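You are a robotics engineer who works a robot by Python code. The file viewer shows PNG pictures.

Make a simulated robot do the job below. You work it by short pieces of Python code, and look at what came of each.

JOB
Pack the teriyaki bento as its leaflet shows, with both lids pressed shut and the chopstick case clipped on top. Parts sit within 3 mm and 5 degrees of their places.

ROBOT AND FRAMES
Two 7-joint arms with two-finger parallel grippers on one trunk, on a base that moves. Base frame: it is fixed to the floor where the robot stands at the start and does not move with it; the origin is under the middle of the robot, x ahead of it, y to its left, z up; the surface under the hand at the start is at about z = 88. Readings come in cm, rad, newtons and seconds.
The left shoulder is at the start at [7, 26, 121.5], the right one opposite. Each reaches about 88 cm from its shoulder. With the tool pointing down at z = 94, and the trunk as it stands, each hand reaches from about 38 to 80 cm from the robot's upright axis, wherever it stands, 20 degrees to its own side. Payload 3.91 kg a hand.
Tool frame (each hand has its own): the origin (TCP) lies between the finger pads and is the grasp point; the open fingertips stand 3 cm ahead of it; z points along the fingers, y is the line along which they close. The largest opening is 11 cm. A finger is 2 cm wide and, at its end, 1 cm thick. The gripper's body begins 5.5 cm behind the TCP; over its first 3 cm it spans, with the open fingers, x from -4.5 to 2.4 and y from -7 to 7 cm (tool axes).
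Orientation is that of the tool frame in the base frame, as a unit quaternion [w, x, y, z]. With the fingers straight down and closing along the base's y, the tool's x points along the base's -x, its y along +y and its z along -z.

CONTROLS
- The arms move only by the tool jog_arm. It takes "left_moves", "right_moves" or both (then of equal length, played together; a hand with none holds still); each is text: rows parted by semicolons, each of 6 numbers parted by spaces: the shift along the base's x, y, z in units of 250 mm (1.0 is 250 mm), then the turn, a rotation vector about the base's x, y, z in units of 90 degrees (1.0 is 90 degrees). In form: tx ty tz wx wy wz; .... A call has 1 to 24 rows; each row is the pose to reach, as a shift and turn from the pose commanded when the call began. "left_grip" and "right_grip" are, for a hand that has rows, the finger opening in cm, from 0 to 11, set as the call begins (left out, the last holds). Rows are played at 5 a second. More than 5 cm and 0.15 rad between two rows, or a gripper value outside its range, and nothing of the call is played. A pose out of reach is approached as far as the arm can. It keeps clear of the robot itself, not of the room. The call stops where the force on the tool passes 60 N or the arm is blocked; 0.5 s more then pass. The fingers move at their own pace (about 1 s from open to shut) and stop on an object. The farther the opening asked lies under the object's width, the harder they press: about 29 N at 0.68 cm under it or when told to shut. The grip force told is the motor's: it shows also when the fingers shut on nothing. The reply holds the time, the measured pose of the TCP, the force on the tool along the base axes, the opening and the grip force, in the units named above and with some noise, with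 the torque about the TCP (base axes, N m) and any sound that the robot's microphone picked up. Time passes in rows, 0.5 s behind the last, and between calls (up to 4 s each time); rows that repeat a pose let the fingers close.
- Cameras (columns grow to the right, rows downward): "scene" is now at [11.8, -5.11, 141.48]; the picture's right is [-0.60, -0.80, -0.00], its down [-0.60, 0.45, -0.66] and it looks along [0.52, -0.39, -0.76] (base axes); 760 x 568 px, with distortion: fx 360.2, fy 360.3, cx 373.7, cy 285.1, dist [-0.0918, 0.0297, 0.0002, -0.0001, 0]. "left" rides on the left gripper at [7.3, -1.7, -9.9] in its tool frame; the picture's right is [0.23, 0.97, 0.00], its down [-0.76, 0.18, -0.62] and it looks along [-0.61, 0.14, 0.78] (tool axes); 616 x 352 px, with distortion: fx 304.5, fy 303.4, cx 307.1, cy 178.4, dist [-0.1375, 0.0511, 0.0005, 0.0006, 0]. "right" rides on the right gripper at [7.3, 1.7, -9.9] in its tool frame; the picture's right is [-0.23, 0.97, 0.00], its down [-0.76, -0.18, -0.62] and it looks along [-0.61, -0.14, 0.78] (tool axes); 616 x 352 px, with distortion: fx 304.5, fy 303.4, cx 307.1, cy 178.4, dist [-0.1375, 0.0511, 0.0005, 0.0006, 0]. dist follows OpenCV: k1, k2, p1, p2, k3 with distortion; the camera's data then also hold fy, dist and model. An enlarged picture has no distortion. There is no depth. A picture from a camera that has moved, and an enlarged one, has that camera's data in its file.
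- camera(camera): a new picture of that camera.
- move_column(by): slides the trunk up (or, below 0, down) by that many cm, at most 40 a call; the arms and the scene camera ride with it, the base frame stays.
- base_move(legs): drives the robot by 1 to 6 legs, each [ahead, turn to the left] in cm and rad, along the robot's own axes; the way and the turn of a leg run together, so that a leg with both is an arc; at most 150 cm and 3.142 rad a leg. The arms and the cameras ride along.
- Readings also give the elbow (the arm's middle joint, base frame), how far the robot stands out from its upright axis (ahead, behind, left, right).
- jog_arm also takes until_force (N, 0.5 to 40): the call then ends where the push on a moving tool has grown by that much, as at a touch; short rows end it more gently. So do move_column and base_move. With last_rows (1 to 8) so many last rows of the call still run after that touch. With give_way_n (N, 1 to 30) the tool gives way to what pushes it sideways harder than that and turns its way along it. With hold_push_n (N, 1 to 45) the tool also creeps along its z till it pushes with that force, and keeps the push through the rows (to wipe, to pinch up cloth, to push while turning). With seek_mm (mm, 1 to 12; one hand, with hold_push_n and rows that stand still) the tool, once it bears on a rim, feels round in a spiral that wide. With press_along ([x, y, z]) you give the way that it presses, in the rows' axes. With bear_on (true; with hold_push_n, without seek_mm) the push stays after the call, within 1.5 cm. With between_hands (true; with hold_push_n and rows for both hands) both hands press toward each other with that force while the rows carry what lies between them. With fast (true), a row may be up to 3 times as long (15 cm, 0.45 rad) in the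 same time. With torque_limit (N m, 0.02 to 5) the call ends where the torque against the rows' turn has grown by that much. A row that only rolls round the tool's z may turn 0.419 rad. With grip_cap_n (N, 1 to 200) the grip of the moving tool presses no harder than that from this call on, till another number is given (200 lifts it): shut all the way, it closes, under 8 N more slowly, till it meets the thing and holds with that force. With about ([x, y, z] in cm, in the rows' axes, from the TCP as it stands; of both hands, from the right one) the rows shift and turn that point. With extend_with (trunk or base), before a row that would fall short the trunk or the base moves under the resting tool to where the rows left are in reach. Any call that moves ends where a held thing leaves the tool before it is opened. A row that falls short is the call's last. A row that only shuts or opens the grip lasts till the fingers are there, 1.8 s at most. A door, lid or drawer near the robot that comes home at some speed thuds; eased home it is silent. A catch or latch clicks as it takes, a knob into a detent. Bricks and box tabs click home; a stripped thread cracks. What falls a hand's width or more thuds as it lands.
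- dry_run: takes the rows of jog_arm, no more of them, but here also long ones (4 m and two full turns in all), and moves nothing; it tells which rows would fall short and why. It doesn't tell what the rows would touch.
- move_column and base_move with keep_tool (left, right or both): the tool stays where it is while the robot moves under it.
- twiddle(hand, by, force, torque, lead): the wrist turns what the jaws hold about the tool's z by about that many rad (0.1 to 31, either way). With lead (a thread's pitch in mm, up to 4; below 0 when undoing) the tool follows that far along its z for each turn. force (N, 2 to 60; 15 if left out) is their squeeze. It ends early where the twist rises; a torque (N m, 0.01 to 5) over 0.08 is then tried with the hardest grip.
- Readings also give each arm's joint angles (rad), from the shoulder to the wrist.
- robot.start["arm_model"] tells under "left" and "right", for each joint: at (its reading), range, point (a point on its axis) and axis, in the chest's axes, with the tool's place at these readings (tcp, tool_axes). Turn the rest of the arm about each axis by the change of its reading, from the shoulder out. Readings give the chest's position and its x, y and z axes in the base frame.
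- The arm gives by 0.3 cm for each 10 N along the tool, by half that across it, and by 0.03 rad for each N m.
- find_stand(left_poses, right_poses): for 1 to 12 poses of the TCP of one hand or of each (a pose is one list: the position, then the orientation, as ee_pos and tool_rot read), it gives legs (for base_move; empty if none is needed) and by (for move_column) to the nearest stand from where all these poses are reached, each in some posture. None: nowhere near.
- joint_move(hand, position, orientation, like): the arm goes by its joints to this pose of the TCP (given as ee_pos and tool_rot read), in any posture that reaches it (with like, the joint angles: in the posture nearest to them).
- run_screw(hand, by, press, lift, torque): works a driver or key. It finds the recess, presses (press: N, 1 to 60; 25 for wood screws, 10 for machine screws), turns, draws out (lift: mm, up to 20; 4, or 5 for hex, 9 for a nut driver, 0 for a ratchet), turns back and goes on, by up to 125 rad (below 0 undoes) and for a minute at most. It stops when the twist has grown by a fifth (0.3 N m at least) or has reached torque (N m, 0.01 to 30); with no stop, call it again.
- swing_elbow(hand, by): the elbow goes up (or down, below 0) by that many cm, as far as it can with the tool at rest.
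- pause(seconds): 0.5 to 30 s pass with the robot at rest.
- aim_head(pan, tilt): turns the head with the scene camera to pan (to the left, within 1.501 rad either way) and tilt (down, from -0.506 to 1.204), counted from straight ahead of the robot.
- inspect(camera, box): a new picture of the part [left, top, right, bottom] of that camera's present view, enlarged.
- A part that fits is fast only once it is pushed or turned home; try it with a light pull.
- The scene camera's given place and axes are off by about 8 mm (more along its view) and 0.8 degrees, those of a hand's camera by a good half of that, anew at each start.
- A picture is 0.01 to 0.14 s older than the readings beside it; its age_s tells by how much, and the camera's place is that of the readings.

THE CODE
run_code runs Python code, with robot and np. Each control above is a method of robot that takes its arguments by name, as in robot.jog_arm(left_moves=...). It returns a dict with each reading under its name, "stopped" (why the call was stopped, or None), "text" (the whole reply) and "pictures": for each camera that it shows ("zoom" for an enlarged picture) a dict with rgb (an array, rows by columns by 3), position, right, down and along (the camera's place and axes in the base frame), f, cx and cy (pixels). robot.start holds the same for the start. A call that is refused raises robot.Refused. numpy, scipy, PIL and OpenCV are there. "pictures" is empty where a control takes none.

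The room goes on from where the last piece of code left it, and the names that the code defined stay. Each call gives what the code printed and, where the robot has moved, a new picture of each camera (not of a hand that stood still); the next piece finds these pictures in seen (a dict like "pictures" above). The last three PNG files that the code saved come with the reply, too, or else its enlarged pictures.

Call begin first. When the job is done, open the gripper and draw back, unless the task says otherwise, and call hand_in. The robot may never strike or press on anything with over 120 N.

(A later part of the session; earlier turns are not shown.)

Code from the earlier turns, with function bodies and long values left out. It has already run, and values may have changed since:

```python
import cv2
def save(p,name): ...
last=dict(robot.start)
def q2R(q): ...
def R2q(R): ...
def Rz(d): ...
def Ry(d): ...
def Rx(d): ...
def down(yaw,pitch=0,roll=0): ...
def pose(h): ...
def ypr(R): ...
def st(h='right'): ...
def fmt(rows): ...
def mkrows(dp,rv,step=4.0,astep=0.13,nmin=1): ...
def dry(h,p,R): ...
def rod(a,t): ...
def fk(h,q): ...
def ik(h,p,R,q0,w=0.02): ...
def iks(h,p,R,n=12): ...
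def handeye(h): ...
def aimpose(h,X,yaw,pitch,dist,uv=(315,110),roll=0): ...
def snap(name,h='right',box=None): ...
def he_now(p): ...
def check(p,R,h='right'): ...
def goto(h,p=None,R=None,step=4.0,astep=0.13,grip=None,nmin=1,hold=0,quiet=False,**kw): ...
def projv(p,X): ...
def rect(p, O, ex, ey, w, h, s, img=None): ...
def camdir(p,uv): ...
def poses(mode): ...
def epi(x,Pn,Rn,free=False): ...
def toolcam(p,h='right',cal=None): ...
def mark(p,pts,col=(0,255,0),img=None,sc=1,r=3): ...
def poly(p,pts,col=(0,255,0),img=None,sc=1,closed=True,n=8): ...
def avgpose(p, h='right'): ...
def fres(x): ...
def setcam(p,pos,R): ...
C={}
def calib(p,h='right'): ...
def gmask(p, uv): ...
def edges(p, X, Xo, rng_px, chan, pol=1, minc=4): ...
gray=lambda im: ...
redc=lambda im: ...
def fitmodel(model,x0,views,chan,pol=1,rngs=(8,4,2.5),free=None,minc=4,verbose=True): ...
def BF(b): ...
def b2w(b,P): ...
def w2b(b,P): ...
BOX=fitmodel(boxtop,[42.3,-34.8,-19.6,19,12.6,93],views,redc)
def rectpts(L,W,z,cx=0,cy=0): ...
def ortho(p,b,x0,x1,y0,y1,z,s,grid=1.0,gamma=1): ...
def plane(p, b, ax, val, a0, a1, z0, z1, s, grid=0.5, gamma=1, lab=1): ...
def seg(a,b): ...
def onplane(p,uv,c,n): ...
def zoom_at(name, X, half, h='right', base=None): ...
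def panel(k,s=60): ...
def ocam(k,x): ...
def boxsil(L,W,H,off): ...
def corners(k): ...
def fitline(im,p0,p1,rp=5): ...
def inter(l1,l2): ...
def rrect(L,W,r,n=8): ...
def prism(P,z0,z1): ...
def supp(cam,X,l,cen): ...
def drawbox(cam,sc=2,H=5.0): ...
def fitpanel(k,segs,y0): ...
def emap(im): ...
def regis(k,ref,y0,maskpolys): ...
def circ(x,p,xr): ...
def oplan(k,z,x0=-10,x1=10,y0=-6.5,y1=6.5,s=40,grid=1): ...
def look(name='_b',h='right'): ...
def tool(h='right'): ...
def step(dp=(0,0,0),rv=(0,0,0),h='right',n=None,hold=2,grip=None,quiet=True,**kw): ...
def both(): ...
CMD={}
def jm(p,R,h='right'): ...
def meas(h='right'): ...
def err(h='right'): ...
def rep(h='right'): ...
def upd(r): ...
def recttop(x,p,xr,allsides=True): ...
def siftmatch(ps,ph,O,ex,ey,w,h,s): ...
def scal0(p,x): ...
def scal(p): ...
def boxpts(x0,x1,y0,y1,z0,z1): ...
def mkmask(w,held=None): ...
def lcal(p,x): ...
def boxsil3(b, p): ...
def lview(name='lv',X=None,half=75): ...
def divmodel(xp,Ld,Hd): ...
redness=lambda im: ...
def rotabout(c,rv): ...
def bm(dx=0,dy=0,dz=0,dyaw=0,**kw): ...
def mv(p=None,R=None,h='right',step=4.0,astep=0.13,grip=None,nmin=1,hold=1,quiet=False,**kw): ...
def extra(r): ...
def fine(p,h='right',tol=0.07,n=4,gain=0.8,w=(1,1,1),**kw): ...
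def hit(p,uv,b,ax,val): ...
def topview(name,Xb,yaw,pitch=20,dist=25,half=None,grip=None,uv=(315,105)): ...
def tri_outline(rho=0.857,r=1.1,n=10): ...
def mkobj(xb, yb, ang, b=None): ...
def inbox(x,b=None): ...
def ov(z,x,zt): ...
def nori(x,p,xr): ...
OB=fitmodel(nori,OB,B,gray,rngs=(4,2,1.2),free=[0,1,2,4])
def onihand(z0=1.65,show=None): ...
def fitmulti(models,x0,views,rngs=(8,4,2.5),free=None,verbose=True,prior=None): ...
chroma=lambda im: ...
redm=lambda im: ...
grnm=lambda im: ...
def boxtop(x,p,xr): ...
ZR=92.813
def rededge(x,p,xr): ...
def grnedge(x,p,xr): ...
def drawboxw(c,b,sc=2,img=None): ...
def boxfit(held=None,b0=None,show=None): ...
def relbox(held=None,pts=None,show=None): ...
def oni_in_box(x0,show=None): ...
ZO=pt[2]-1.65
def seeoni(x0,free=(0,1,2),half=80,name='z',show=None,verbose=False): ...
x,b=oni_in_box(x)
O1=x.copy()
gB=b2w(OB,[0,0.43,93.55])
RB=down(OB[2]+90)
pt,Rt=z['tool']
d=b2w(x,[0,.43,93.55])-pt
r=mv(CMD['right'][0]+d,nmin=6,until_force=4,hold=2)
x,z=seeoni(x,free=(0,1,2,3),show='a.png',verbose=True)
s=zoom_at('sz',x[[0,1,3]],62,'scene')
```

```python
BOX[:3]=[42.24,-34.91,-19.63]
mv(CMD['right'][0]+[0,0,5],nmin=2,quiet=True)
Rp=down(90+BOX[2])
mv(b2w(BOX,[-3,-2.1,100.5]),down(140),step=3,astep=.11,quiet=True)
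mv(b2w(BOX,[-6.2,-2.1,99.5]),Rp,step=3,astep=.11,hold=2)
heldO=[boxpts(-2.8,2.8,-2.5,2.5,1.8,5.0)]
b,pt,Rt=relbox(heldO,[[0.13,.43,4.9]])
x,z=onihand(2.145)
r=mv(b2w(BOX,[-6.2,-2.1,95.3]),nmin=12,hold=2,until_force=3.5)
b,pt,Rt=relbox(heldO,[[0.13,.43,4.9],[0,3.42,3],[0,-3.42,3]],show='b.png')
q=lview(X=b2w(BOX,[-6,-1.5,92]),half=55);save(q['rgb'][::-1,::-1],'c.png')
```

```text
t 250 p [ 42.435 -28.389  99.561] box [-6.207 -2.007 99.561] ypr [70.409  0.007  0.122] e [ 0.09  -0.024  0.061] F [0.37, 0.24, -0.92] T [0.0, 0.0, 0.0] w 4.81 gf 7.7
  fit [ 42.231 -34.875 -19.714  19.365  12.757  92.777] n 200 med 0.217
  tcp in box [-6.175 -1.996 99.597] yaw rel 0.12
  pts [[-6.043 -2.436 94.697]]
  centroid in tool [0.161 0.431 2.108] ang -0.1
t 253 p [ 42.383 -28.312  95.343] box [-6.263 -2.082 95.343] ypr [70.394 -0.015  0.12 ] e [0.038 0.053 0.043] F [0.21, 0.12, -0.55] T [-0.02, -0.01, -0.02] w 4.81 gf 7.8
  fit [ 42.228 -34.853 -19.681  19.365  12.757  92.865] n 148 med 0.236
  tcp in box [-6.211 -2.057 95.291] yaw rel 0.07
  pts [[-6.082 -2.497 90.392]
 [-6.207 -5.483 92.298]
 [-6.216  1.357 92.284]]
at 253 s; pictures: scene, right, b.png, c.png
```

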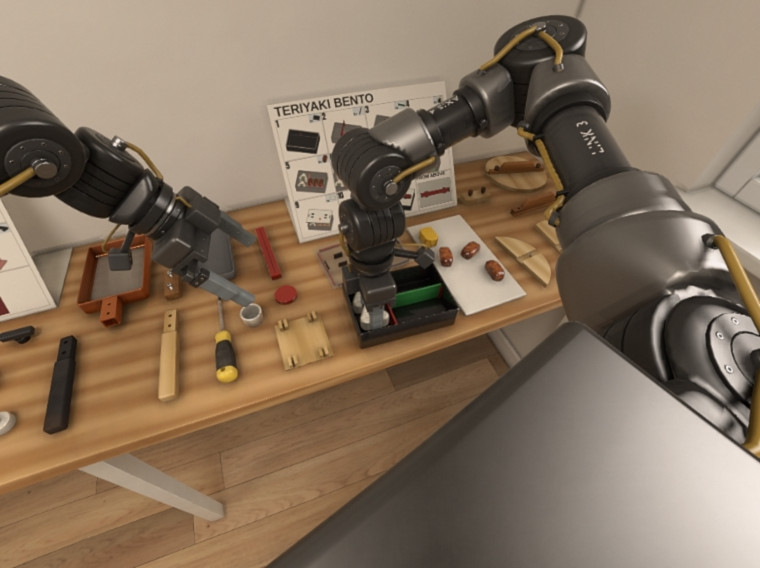

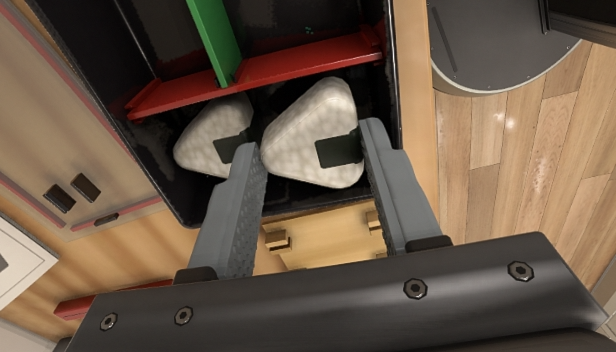

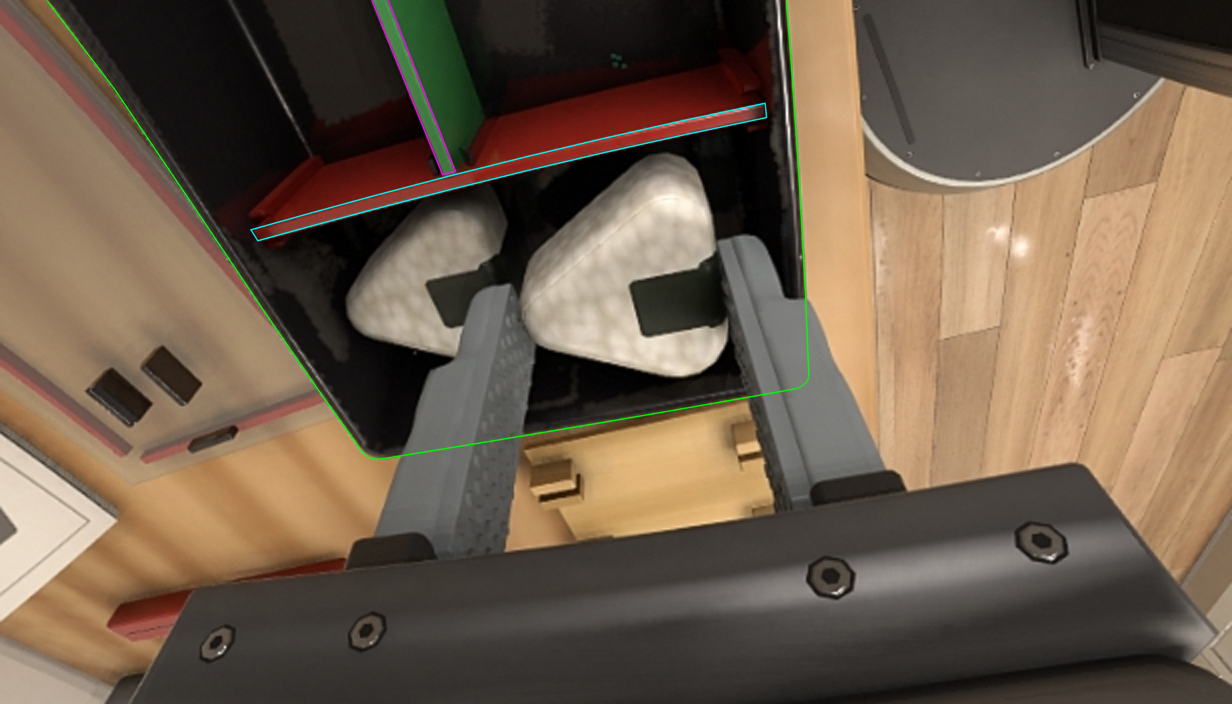

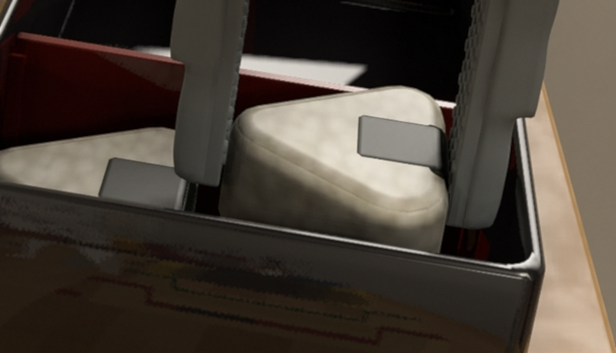

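```python
def rel(held):
    import io,contextlib
    with contextlib.redirect_stdout(io.StringIO()): b,(pt,Rt)=boxfit(held)
    return w2b(b,pt)-[0,0,b[5]-ZR],b,Rt
def servo(xb,yb,held,tol=0.05,n=5,gain=0.8):
    for i in range(n):
        t,b,Rt=rel(held);e=np.array([xb,yb])-t[:2]
        print('   servo',t,'yaw',((ypr(Rt)[0]-b[2]+45)%90-45).round(2))
        if np.abs(e).max()<tol or i==n-1: break
        r=bm(*(gain*e),0,hold=2,nmin=2,quiet=True)
    return t,b
t,b=servo(-6.2,-2.5,heldO)
r=bm(0,0,-1.3,nmin=10,hold=2,until_force=2.5)
t,b=servo(-6.2,-2.52,heldO)
if not r['stopped']:
    r=bm(0,0,-1.2,nmin=14,hold=2,until_force=2)
print(rel(heldO)[0]);x,z=onihand(2.145)
q=lview(X=b2w(BOX,[-6,-1.5,92]),half=55);save(q['rgb'][::-1,::-1],'c.png')
```

```text
servo [-6.212 -2.056 95.291] yaw 0.07
   servo [-6.189 -2.359 95.342] yaw -0.02
   servo [-6.213 -2.465 95.302] yaw -0.01
t 258 p [ 41.935 -28.239  94.11 ] box [-6.181 -2.528 94.11 ] ypr [70.399  0.054  0.045] e [ 0.031 -0.031  0.11 ] F [-0.3, -0.01, -0.4] T [0.01, 0.0, 0.0] w 4.81 gf 8.0
   servo [-6.211 -2.52  94.086] yaw -0.04
  >> ['stopped in row 11 (right hand): the force on the tool changed by as much as was asked']
t 260 p [ 41.975 -28.201  93.376] box [-6.23  -2.504 93.376] ypr [70.381  0.041  0.132] e [0.071 0.007 0.   ] F [0.1, 0.5, 1.0] T [0.0, -0.01, 0.03] w 4.81 gf 7.7
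[-6.168 -2.427 93.256]
  centroid in tool [0.159 0.431 2.112] ang -0.12
at 260 s; pictures: scene, right, c.png
```

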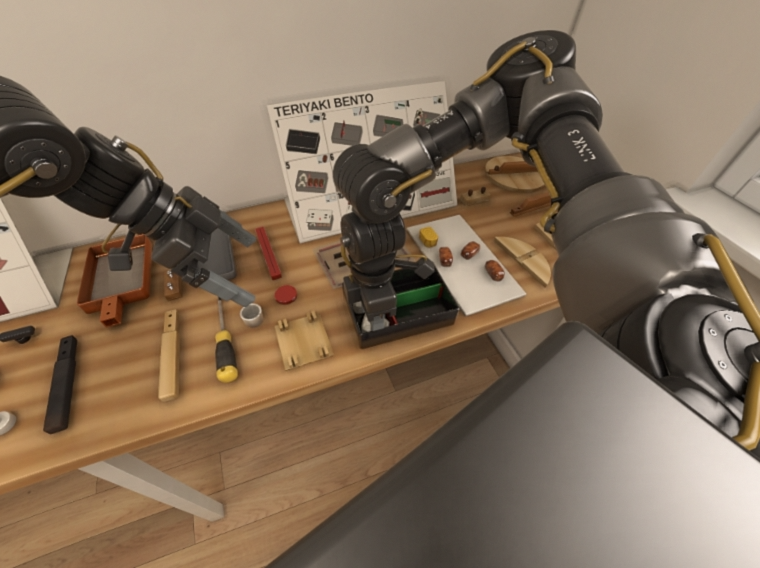

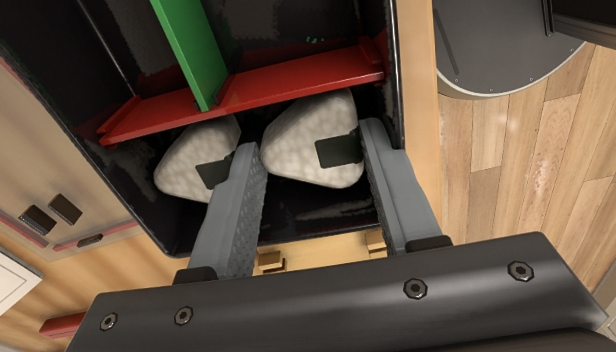

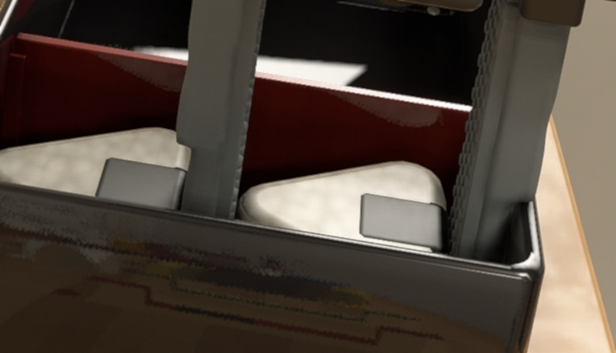

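```python
bm(0,-0.07,0.08,nmin=2,hold=2,quiet=True)
print(rel(heldO)[0])
mv(grip=5.14,hold=5)
print(rel(heldO)[0])
bm(0,0.0,2.0,nmin=10,hold=1)
bm(0,0.2,3.0,nmin=3,hold=2,quiet=True)
mv(grip=9,hold=3,quiet=True)
x,b=oni_in_box(mkobj(-6.05,-2.95,90)+[ZO,.81],show='a.png');O2=x
x,b=oni_in_box(O1);O1=x
save(ortho(C['bf'],b,-10.5,0,-7,7,91.0+b[5]-ZR,50),'b.png')
```

```text
[-6.188 -2.548 93.357]
t 262 p [ 41.829 -28.188  93.396] box [-6.194 -2.645 93.396] ypr [70.446 -0.016  0.056] e [-0.009 -0.003 -0.06 ] F [-0.15, 0.28, -0.06] T [0.01, -0.01, 0.01] w 5.06 gf 0.0
[-6.184 -2.437 93.354]
t 265 p [ 41.923 -28.218  95.346] box [-6.197 -2.546 95.346] ypr [70.375 -0.002  0.157] e [ 0.086 -0.033 -0.11 ] F [-0.8, -0.2, -3.2] T [-0.05, 0.01, -0.02] w 5.04 gf 0.1
  fit [ 42.347 -34.947 -19.568  19.365  12.757  92.813] n 6 med 0.072
  centroid in tool [0.579 0.105 7.38 ] ang -13.61
  onigiri in box [-5.677 -2.678 76.361]
  fit [ 42.24  -34.91  -19.63   19.365  12.757  92.813] n 4 med 0.0
Traceback (most recent call last):
  File "code60", line 10, in oni_in_box
    x,z=seeoni(x0,show=show);print('  onigiri in box',inbox(x,b));return x,b
        ~~~~~~^^^^^^^^^^^^^^
  File "code64", line 4, in seeoni
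    x=fitmodel(nori,x0,[z],gray,rngs=(10,4,1.5),free=list(free),verbose=verbose)
  File "code18", line 45, in fitmodel
    s=least_squares(f,x[free],loss='cauchy',f_scale=0.5,x_scale=0.1);x[free]=s.x
  File "code18", line 44, in f
    return np.concatenate([((projv(p,model(z,p,xr)[0][idx])-uv)*n).sum(1)/(p['f']/304)**0.7 for p,idx,uv,n in obs])
           ~~~~~~~~~~~~~~^^^^^^^^^^^^^^^^^^^^^^^^^^^^^^^^^^^^^^^^^^^^^^^^^^^^^^^^^^^^^^^^^^^^^^^^^^^^^^^^^^^^^^^^^^
ValueError: need at least one array to concatenate
at 276 s; pictures: scene, right, a.png
```

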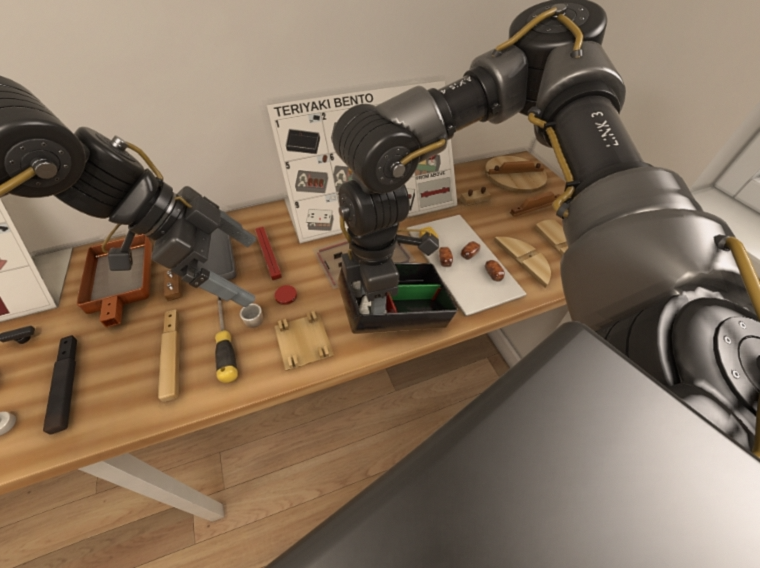

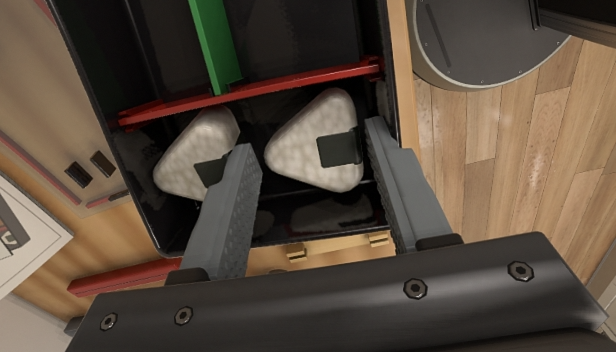

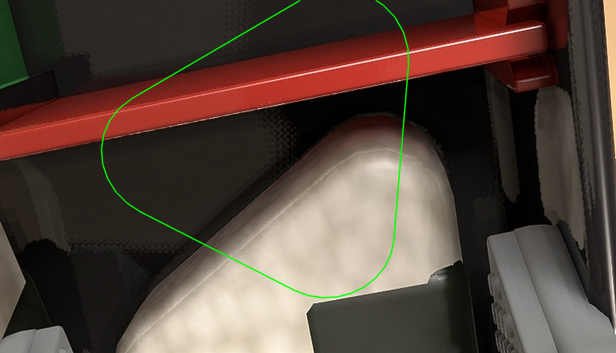

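```python
rep()
s=zoom_at('sz',b2w(BOX,[0,0,93]),80,'scene');save(s,'a.png')
q=lview(X=b2w(BOX,[-4,0,93]),half=90);save(q['rgb'][::-1,::-1],'b.png')
```

```text
t 272 p [ 42.04  -28.234  98.352] box [-6.221 -2.431 98.352] ypr [70.403 -0.257  0.272] e [ 0.014  0.018 -0.104] F [0.08, -0.02, -3.59] T [0.19, 0.05, 0.02] w 5.36 gf 0.0
at 279 s; pictures: a.png, b.png
```

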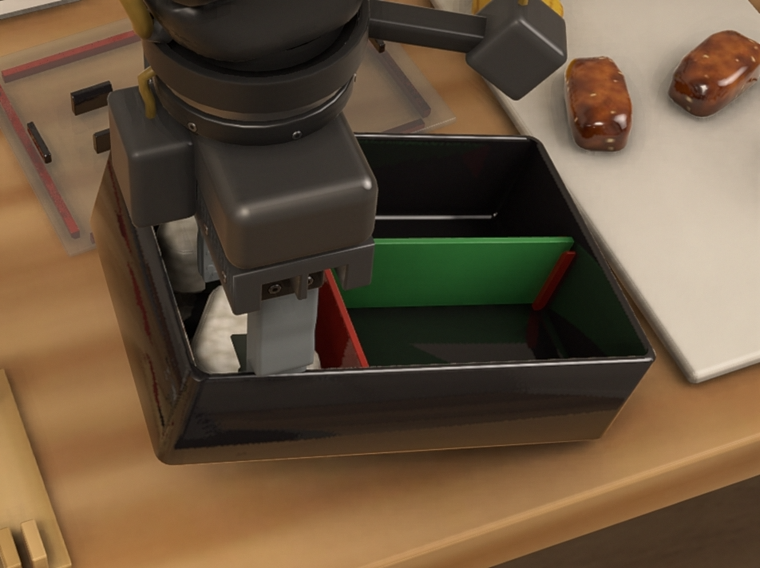

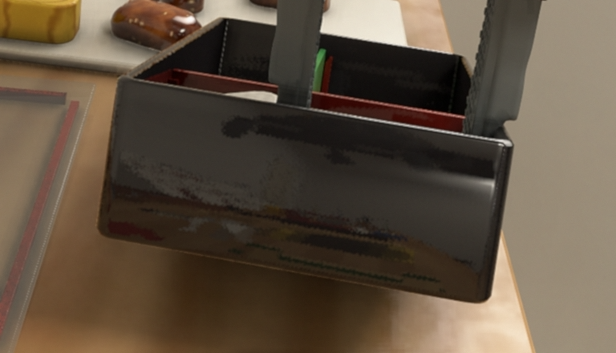

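```python
r=bm(0,-0.1,-2.0,nmin=16,hold=2,until_force=6)
if not r['stopped']: r=bm(0,-0.05,-1.8,nmin=20,hold=2,until_force=6)
s=zoom_at('sz',b2w(BOX,[0,0,93]),80,'scene');save(s,'a.png')
q=lview(X=b2w(BOX,[-4,0,93]),half=90);save(q['rgb'][::-1,::-1],'b.png')
```

```text
t 284 p [ 42.037 -28.244  96.57 ] box [-6.21 -2.43 96.57] ypr [70.299  0.748  0.337] e [ 0.105 -0.026  0.114] F [0.68, 1.49, 1.34] T [-0.36, 0.27, -0.01] w 5.4 gf 0.2
t 289 p [ 41.989 -28.124  94.581] box [-6.308 -2.516 94.581] ypr [70.372  0.792  0.428] e [ 0.104  0.078 -0.075] F [0.01, -0.29, 0.21] T [-0.38, 0.34, 0.02] w 5.42 gf 0.1
at 290 s; pictures: scene, right, a.png, b.png
```

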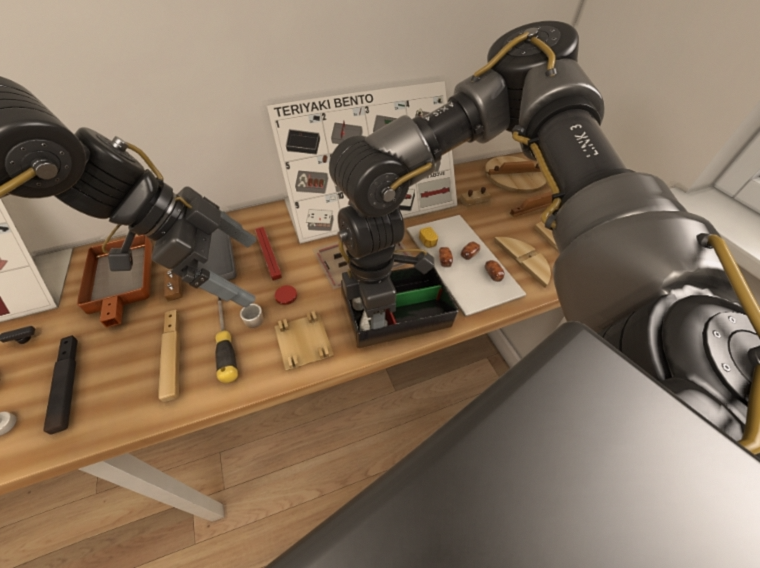

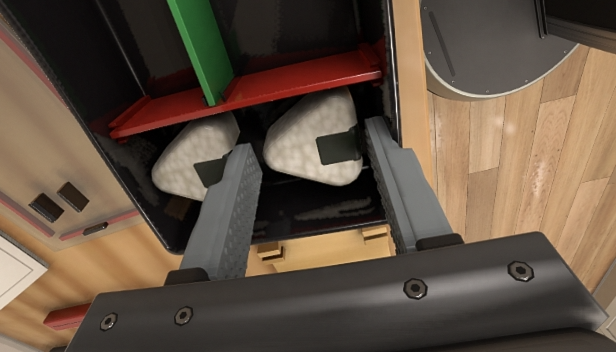

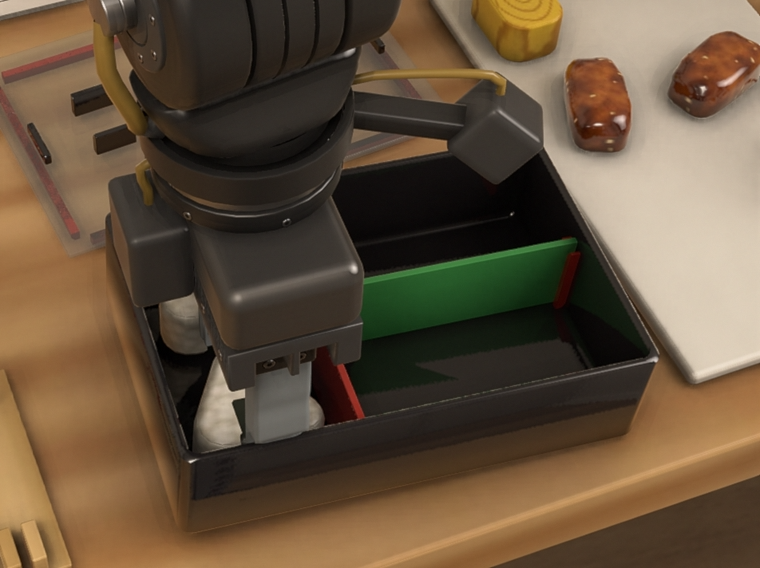

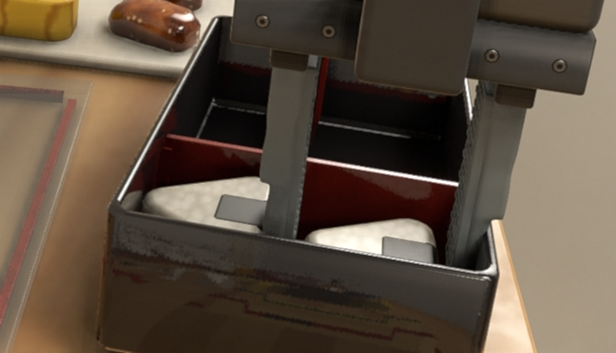

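```python
r=bm(0,0,-1.2,nmin=20,hold=2,until_force=3.5)
s=zoom_at('sz',b2w(BOX,[0,0,93]),80,'scene');save(drawboxw(s,BOX,1),'a.png')
q=lview(X=b2w(BOX,[-4,0,91]),half=80);im=drawboxw(q,BOX,2);poly(q,b2w(BOX,rectpts(19.36,12.76,87.9)),(255,255,0),im,2);save(im[::-1,::-1],'b.png')
```

```text
>> ['stopped in row 16 (right hand): the force on the tool changed by as much as was asked']
t 296 p [ 41.991 -28.122  93.836] box [-6.31  -2.515 93.836] ypr [70.382  0.468  0.615] e [0.106 0.08  0.   ] F [1.5, 1.0, 0.1] T [-0.1, 0.19, -0.06] w 5.42 gf 0.1
at 297 s; pictures: scene, right, a.png, b.png
```

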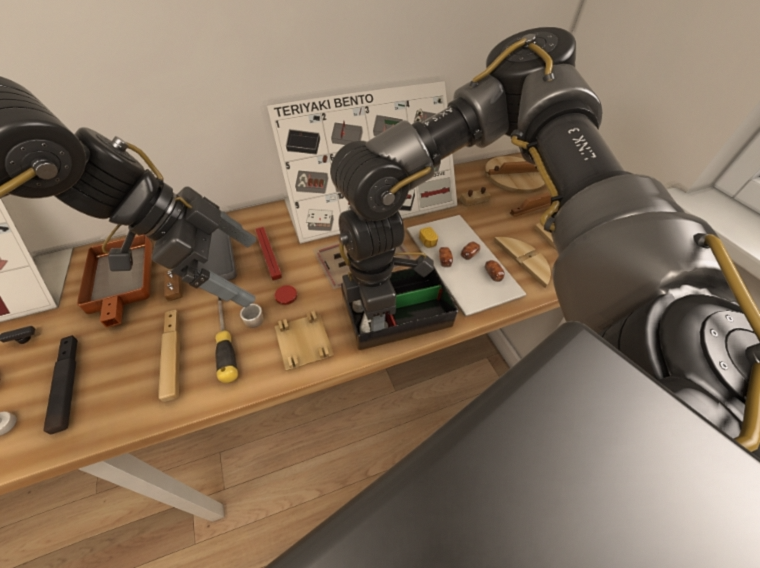

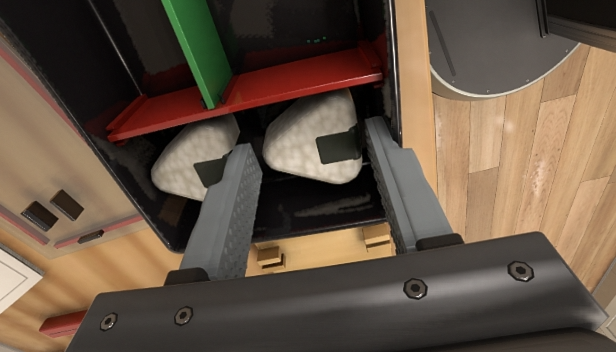

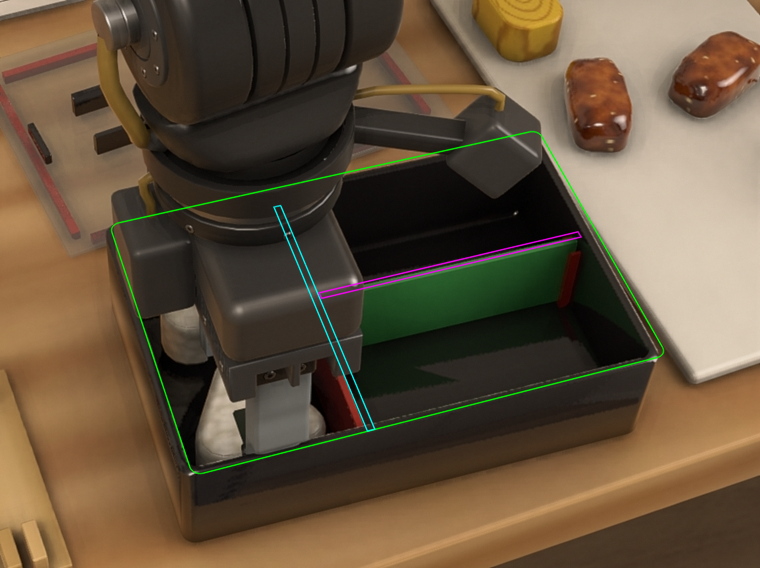

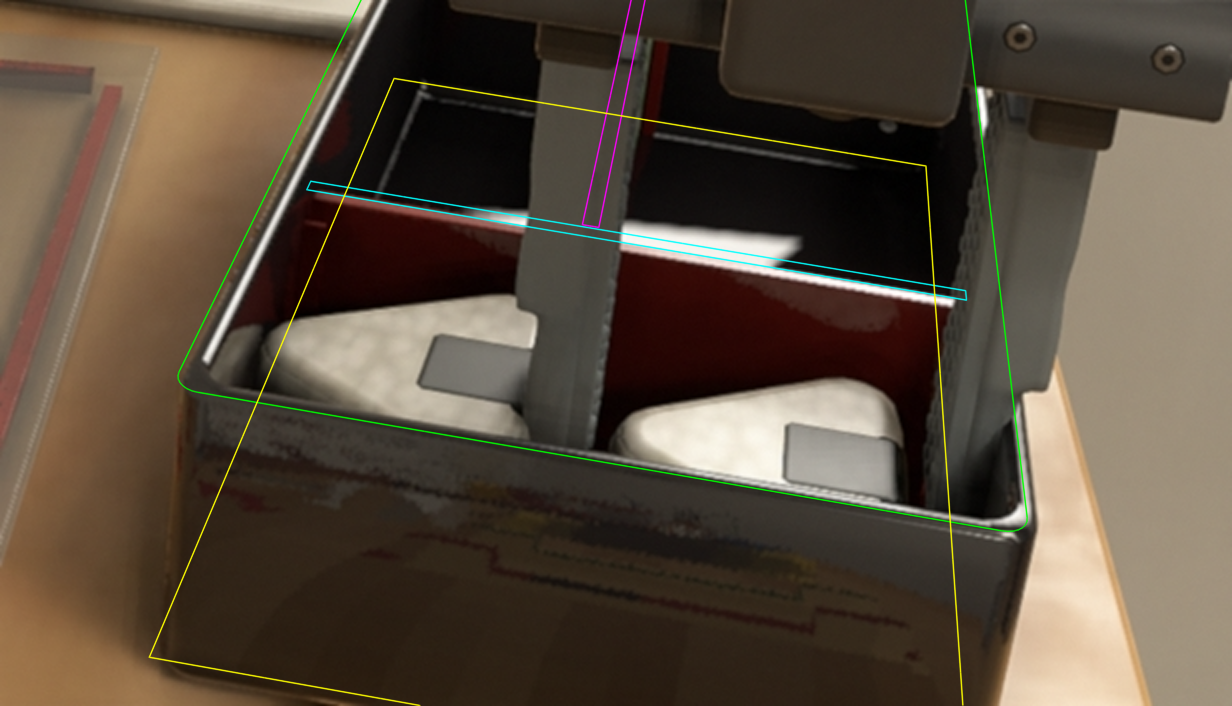

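```python
mv(grip=4.96,hold=8)
b,pt,Rt=relbox(heldO,[[0,3.48,3],[0,-3.48,3]])
r=bm(0,0,0.3,nmin=4,hold=8)
b,pt,Rt=relbox(heldO,[[0,3.48,3],[0,-3.48,3]],show='a.png')
q=lview(X=b2w(BOX,[-5,0,91]),half=60);save(cv2.resize(q['rgb'][::-1,::-1],None,fx=2,fy=2),'b.png')
```

```text
t 304 p [ 42.019 -28.067  93.82 ] box [-6.371 -2.507 93.82 ] ypr [70.265  0.086  0.289] e [ 0.134  0.134 -0.016] F [-0.21, -0.01, 0.25] T [-0.06, 0.2, -0.05] w 5.15 gf 0.1
  fit [ 42.145 -34.708 -20.178  19.365  12.757  92.839] n 155 med 0.19
  tcp in box [-6.189 -2.409 93.794] yaw rel 0.44
  pts [[-6.158 -5.904 90.812]
 [-6.212  1.056 90.777]]
t 307 p [ 41.888 -28.21   93.988] box [-6.193 -2.582 93.988] ypr [70.33  -0.063 -0.105] e [ 0.003 -0.008 -0.148] F [0.01, 0.12, -2.97] T [0.08, 0.05, 0.01] w 5.17 gf 0.0
  fit [ 42.161 -34.636 -20.466  19.365  12.757  93.032] n 183 med 0.273
  tcp in box [-5.888 -2.458 93.863] yaw rel 0.78
  pts [[-5.847 -5.937 90.863]
 [-5.942  1.022 90.863]]
at 308 s; pictures: scene, a.png, b.png
```

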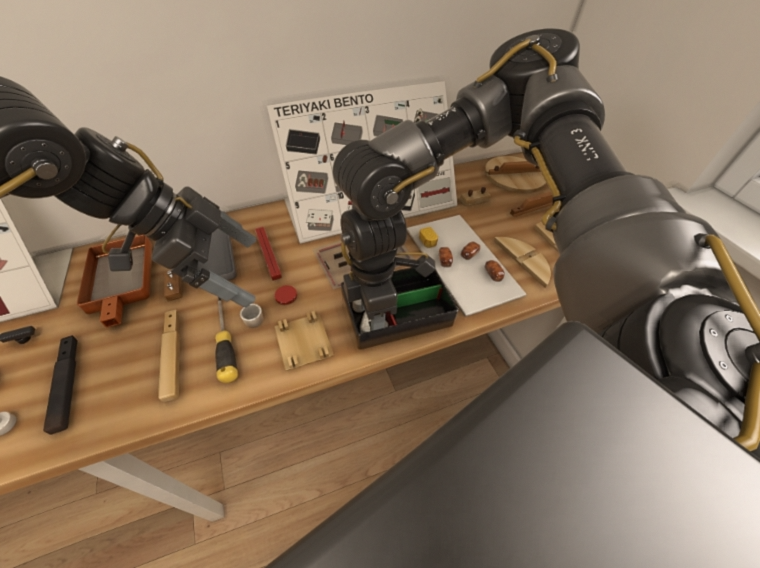

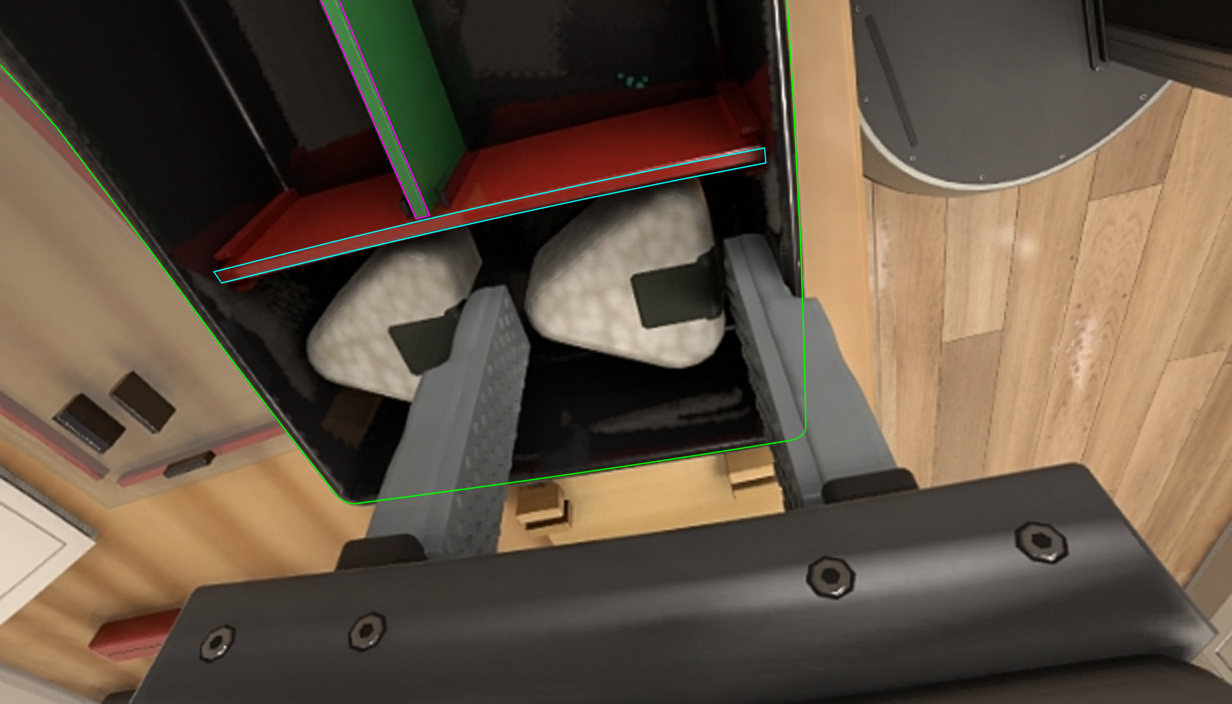

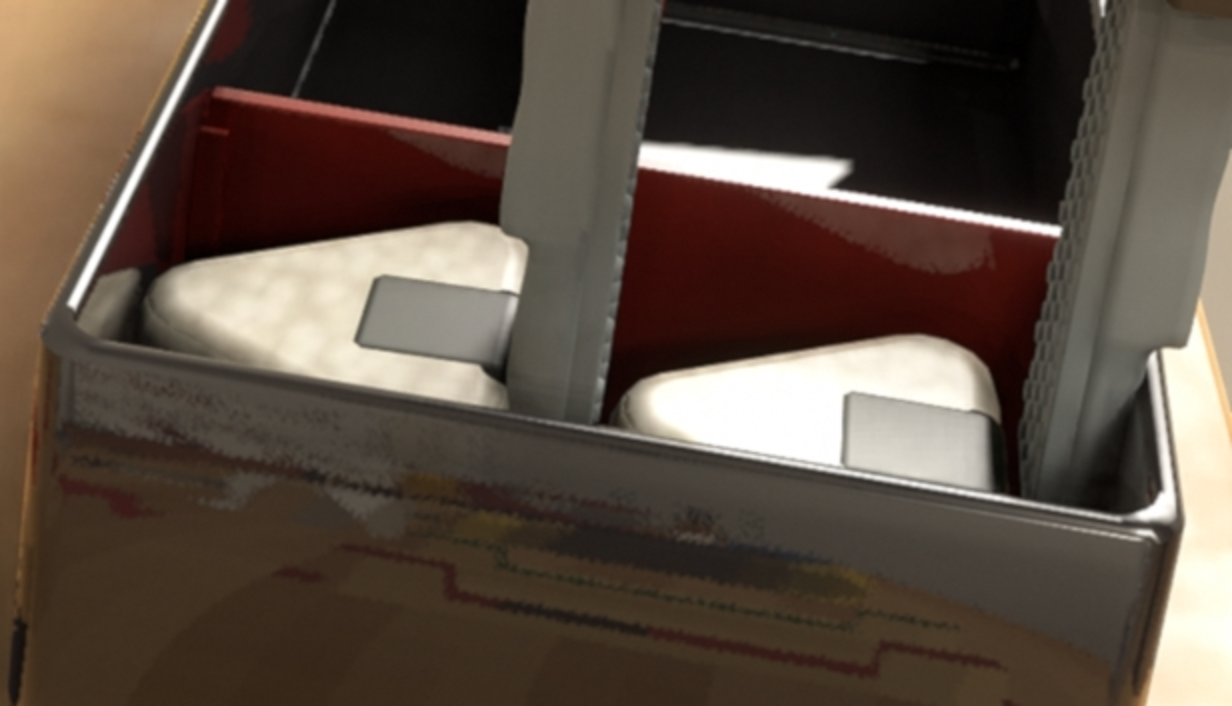

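```python
bm(0,0,-0.3,nmin=4,hold=2)
mv(grip=4.92,hold=10,grip_cap_n=200)
upd(robot.pause(seconds=1));rep()
q=lview(X=b2w(BOX,[-5,0,91]),half=60);save(cv2.resize(q['rgb'][::-1,::-1],None,fx=2,fy=2),'b.png')
```

```text
t 310 p [ 41.927 -28.305  93.785] box [-6.116 -2.513 93.785] ypr [70.245  0.002  0.167] e [ 0.042 -0.104 -0.051] F [0.03, -0.02, 0.57] T [0.17, 0.09, -0.01] w 5.13 gf 0.1
t 314 p [ 41.929 -28.29   93.779] box [-6.131 -2.517 93.779] ypr [70.188  0.047  0.083] e [ 0.044 -0.089 -0.057] F [0.08, 0.13, 0.6] T [0.07, 0.14, -0.04] w 5.13 gf 0.1
t 315 p [ 41.94  -28.297  93.771] box [-6.128 -2.504 93.771] ypr [70.179  0.07   0.249] e [ 0.055 -0.096 -0.065] F [-0.12, 0.57, 0.63] T [0.17, 0.07, -0.01] w 5.13 gf 0.0
at 315 s; pictures: scene, b.png
```

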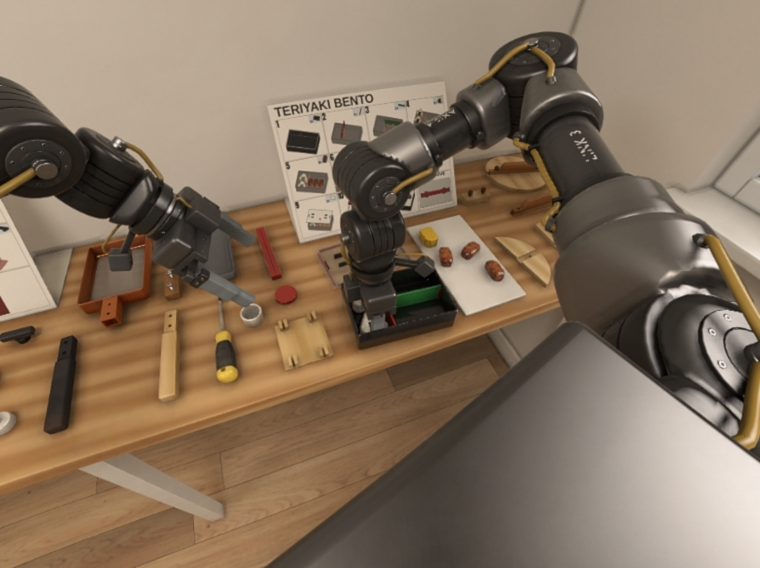

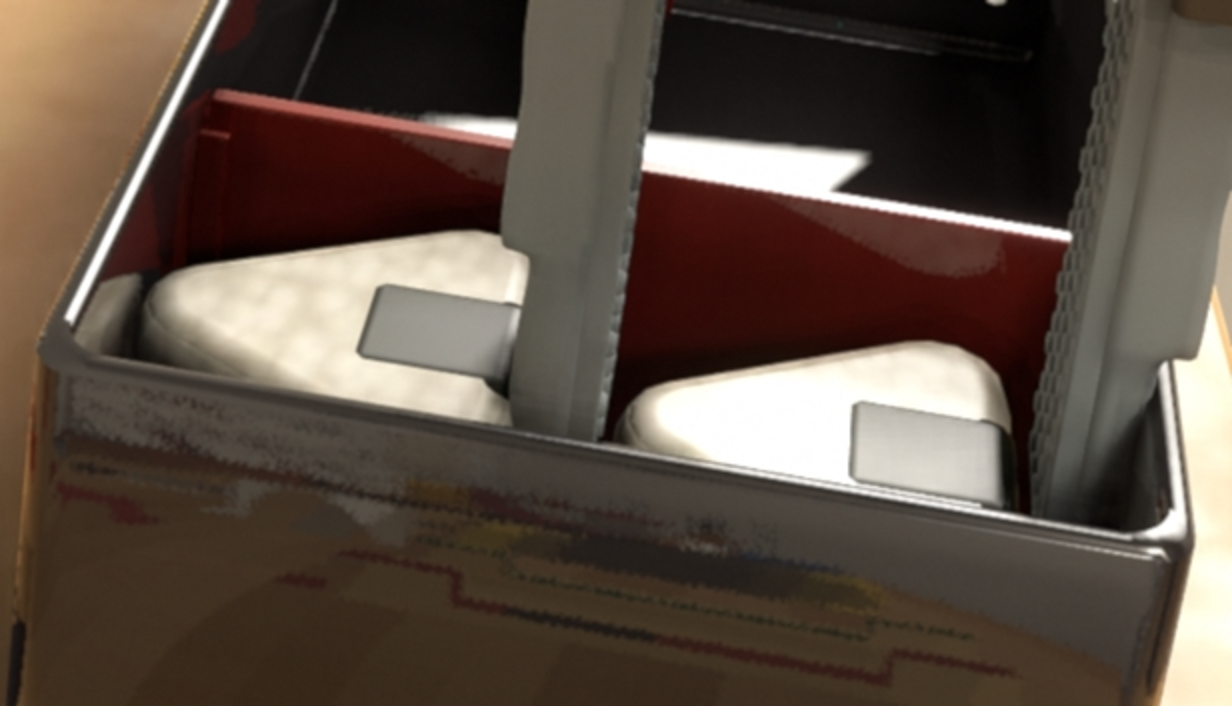

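```python
r=mv(grip=4.6,hold=10,grip_cap_n=10)
print(r['text'])
q=lview(X=b2w(BOX,[-5,0,91]),half=60);save(cv2.resize(q['rgb'][::-1,::-1],None,fx=2,fy=2),'b.png')
```

```text
t 318 p [ 41.941 -28.281  93.83 ] box [-6.143 -2.508 93.83 ] ypr [70.214  0.169 -0.03 ] e [ 0.056 -0.08  -0.006] F [-0.29, 0.14, 0.43] T [0.0, 0.02, -0.01] w 4.82 gf 8.1
t: 317.5
left_ee_pos: [51.24, -10.84, 109.74]
left_tool_rot: [0.162, 0.805, 0.51, -0.254]
left_contact_force: [0.3, 0.3, -0.1]
left_mean force: [-0.11, -0.11, -0.01]
left_torque: [0.0, 0.02, 0.0]
left_grip_width: 11.01
left_grasp_force: 0.0
left_joint angles: [1.798, 0.033, -1.735, 1.363, -0.899, 0.59, 1.124]
left_elbow: [43.94, 24.11, 133.5]
right_ee_pos: [41.98, -28.35, 93.84]
right_tool_rot: [-0.001, -0.575, 0.818, -0.001]
right_contact_force: [0.4, -0.1, 0.8]
right_mean force: [-0.29, 0.14, 0.43]
right_torque: [0.0, 0.02, -0.01]
right_grip_width: 4.82
right_grasp_force: 8.1
right_joint angles: [1.759, 0.726, -2.061, 2.187, -1.194, -0.091, 1.754]
right_elbow: [36.46, -49.19, 129.3]
right joints allow a turn about the tool's z of: [1.222, -4.712]
trunk travel left (down, up): [-76.2, 17.8]
robot x, y, heading: [-0.29, 0.08, -0.003]
stands out: [60.8, 28.4, 32.3, 56.9]
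chest position: [0.07, -0.19, 125.27]
chest axes: [[1.0, 0.0, -0.0002], [0.0, 1.0, 0.0001], [0.0002, -0.0001, 1.0]]
head pan, tilt: [-0.642, 0.857]
at 318 s; pictures: scene, right, b.png
```

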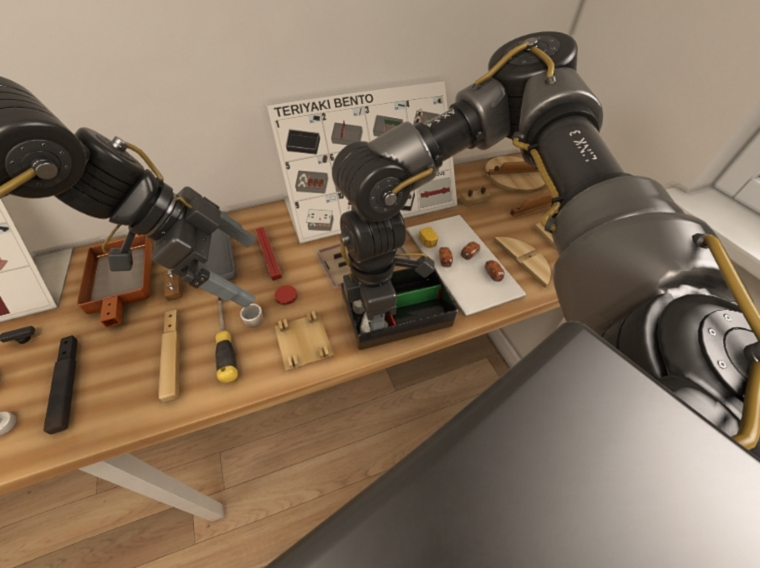

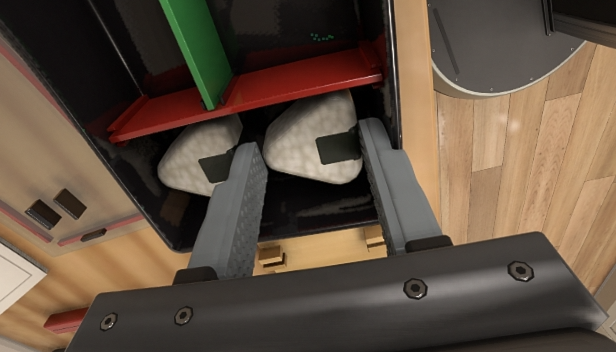

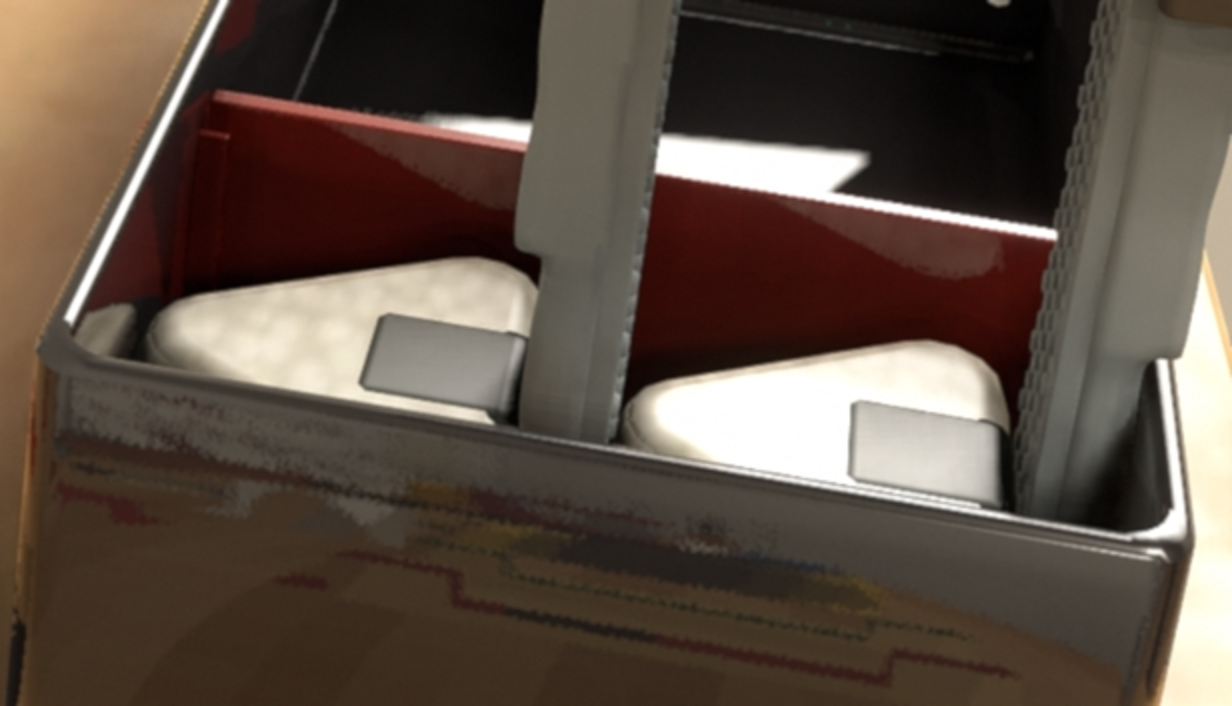

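```python
BOX[:3]=[42.15,-34.7,-20.2]
b,pt,Rt=relbox(heldO,[[0,3.42,3],[0,-3.42,3]],show='a.png')
BOX[:3]=b[:3]
x,z=seeoni(mkobj(-6.0,-2.85,90)+[ZO+b[5]-ZR,.813],free=(0,1,2,3),verbose=True,show='b.png');print(inbox(x,b),x[3]-b[5]+ZR)
x1,z=seeoni(mkobj(-6.1,3.1,90)+[ZO+b[5]-ZR,.807],free=(0,1,2),verbose=True,show='c.png');print(inbox(x1,b))
```

```text
fit [ 42.178 -34.655 -20.124  19.365  12.757  92.868] n 177 med 0.208
  tcp in box [-5.904 -2.415 93.775] yaw rel 0.34
  pts [[-5.874 -5.833 90.774]
 [-5.915  1.007 90.777]]
[ 41.579 -28.028 -19.669  91.032   0.813] n 48 med 0.003
  centroid in tool [-0.124  0.428  2.797] ang 0.12
[-6.017 -2.842 90.455] 90.97765451308746
[ 47.1   -30.204 -19.967  91.026   0.807] n 23 med 0.0
  centroid in tool [ 0.055 -5.503  2.808] ang -0.18
[-5.873  3.09  90.157]
at 318 s; pictures: a.png, b.png, c.png
```

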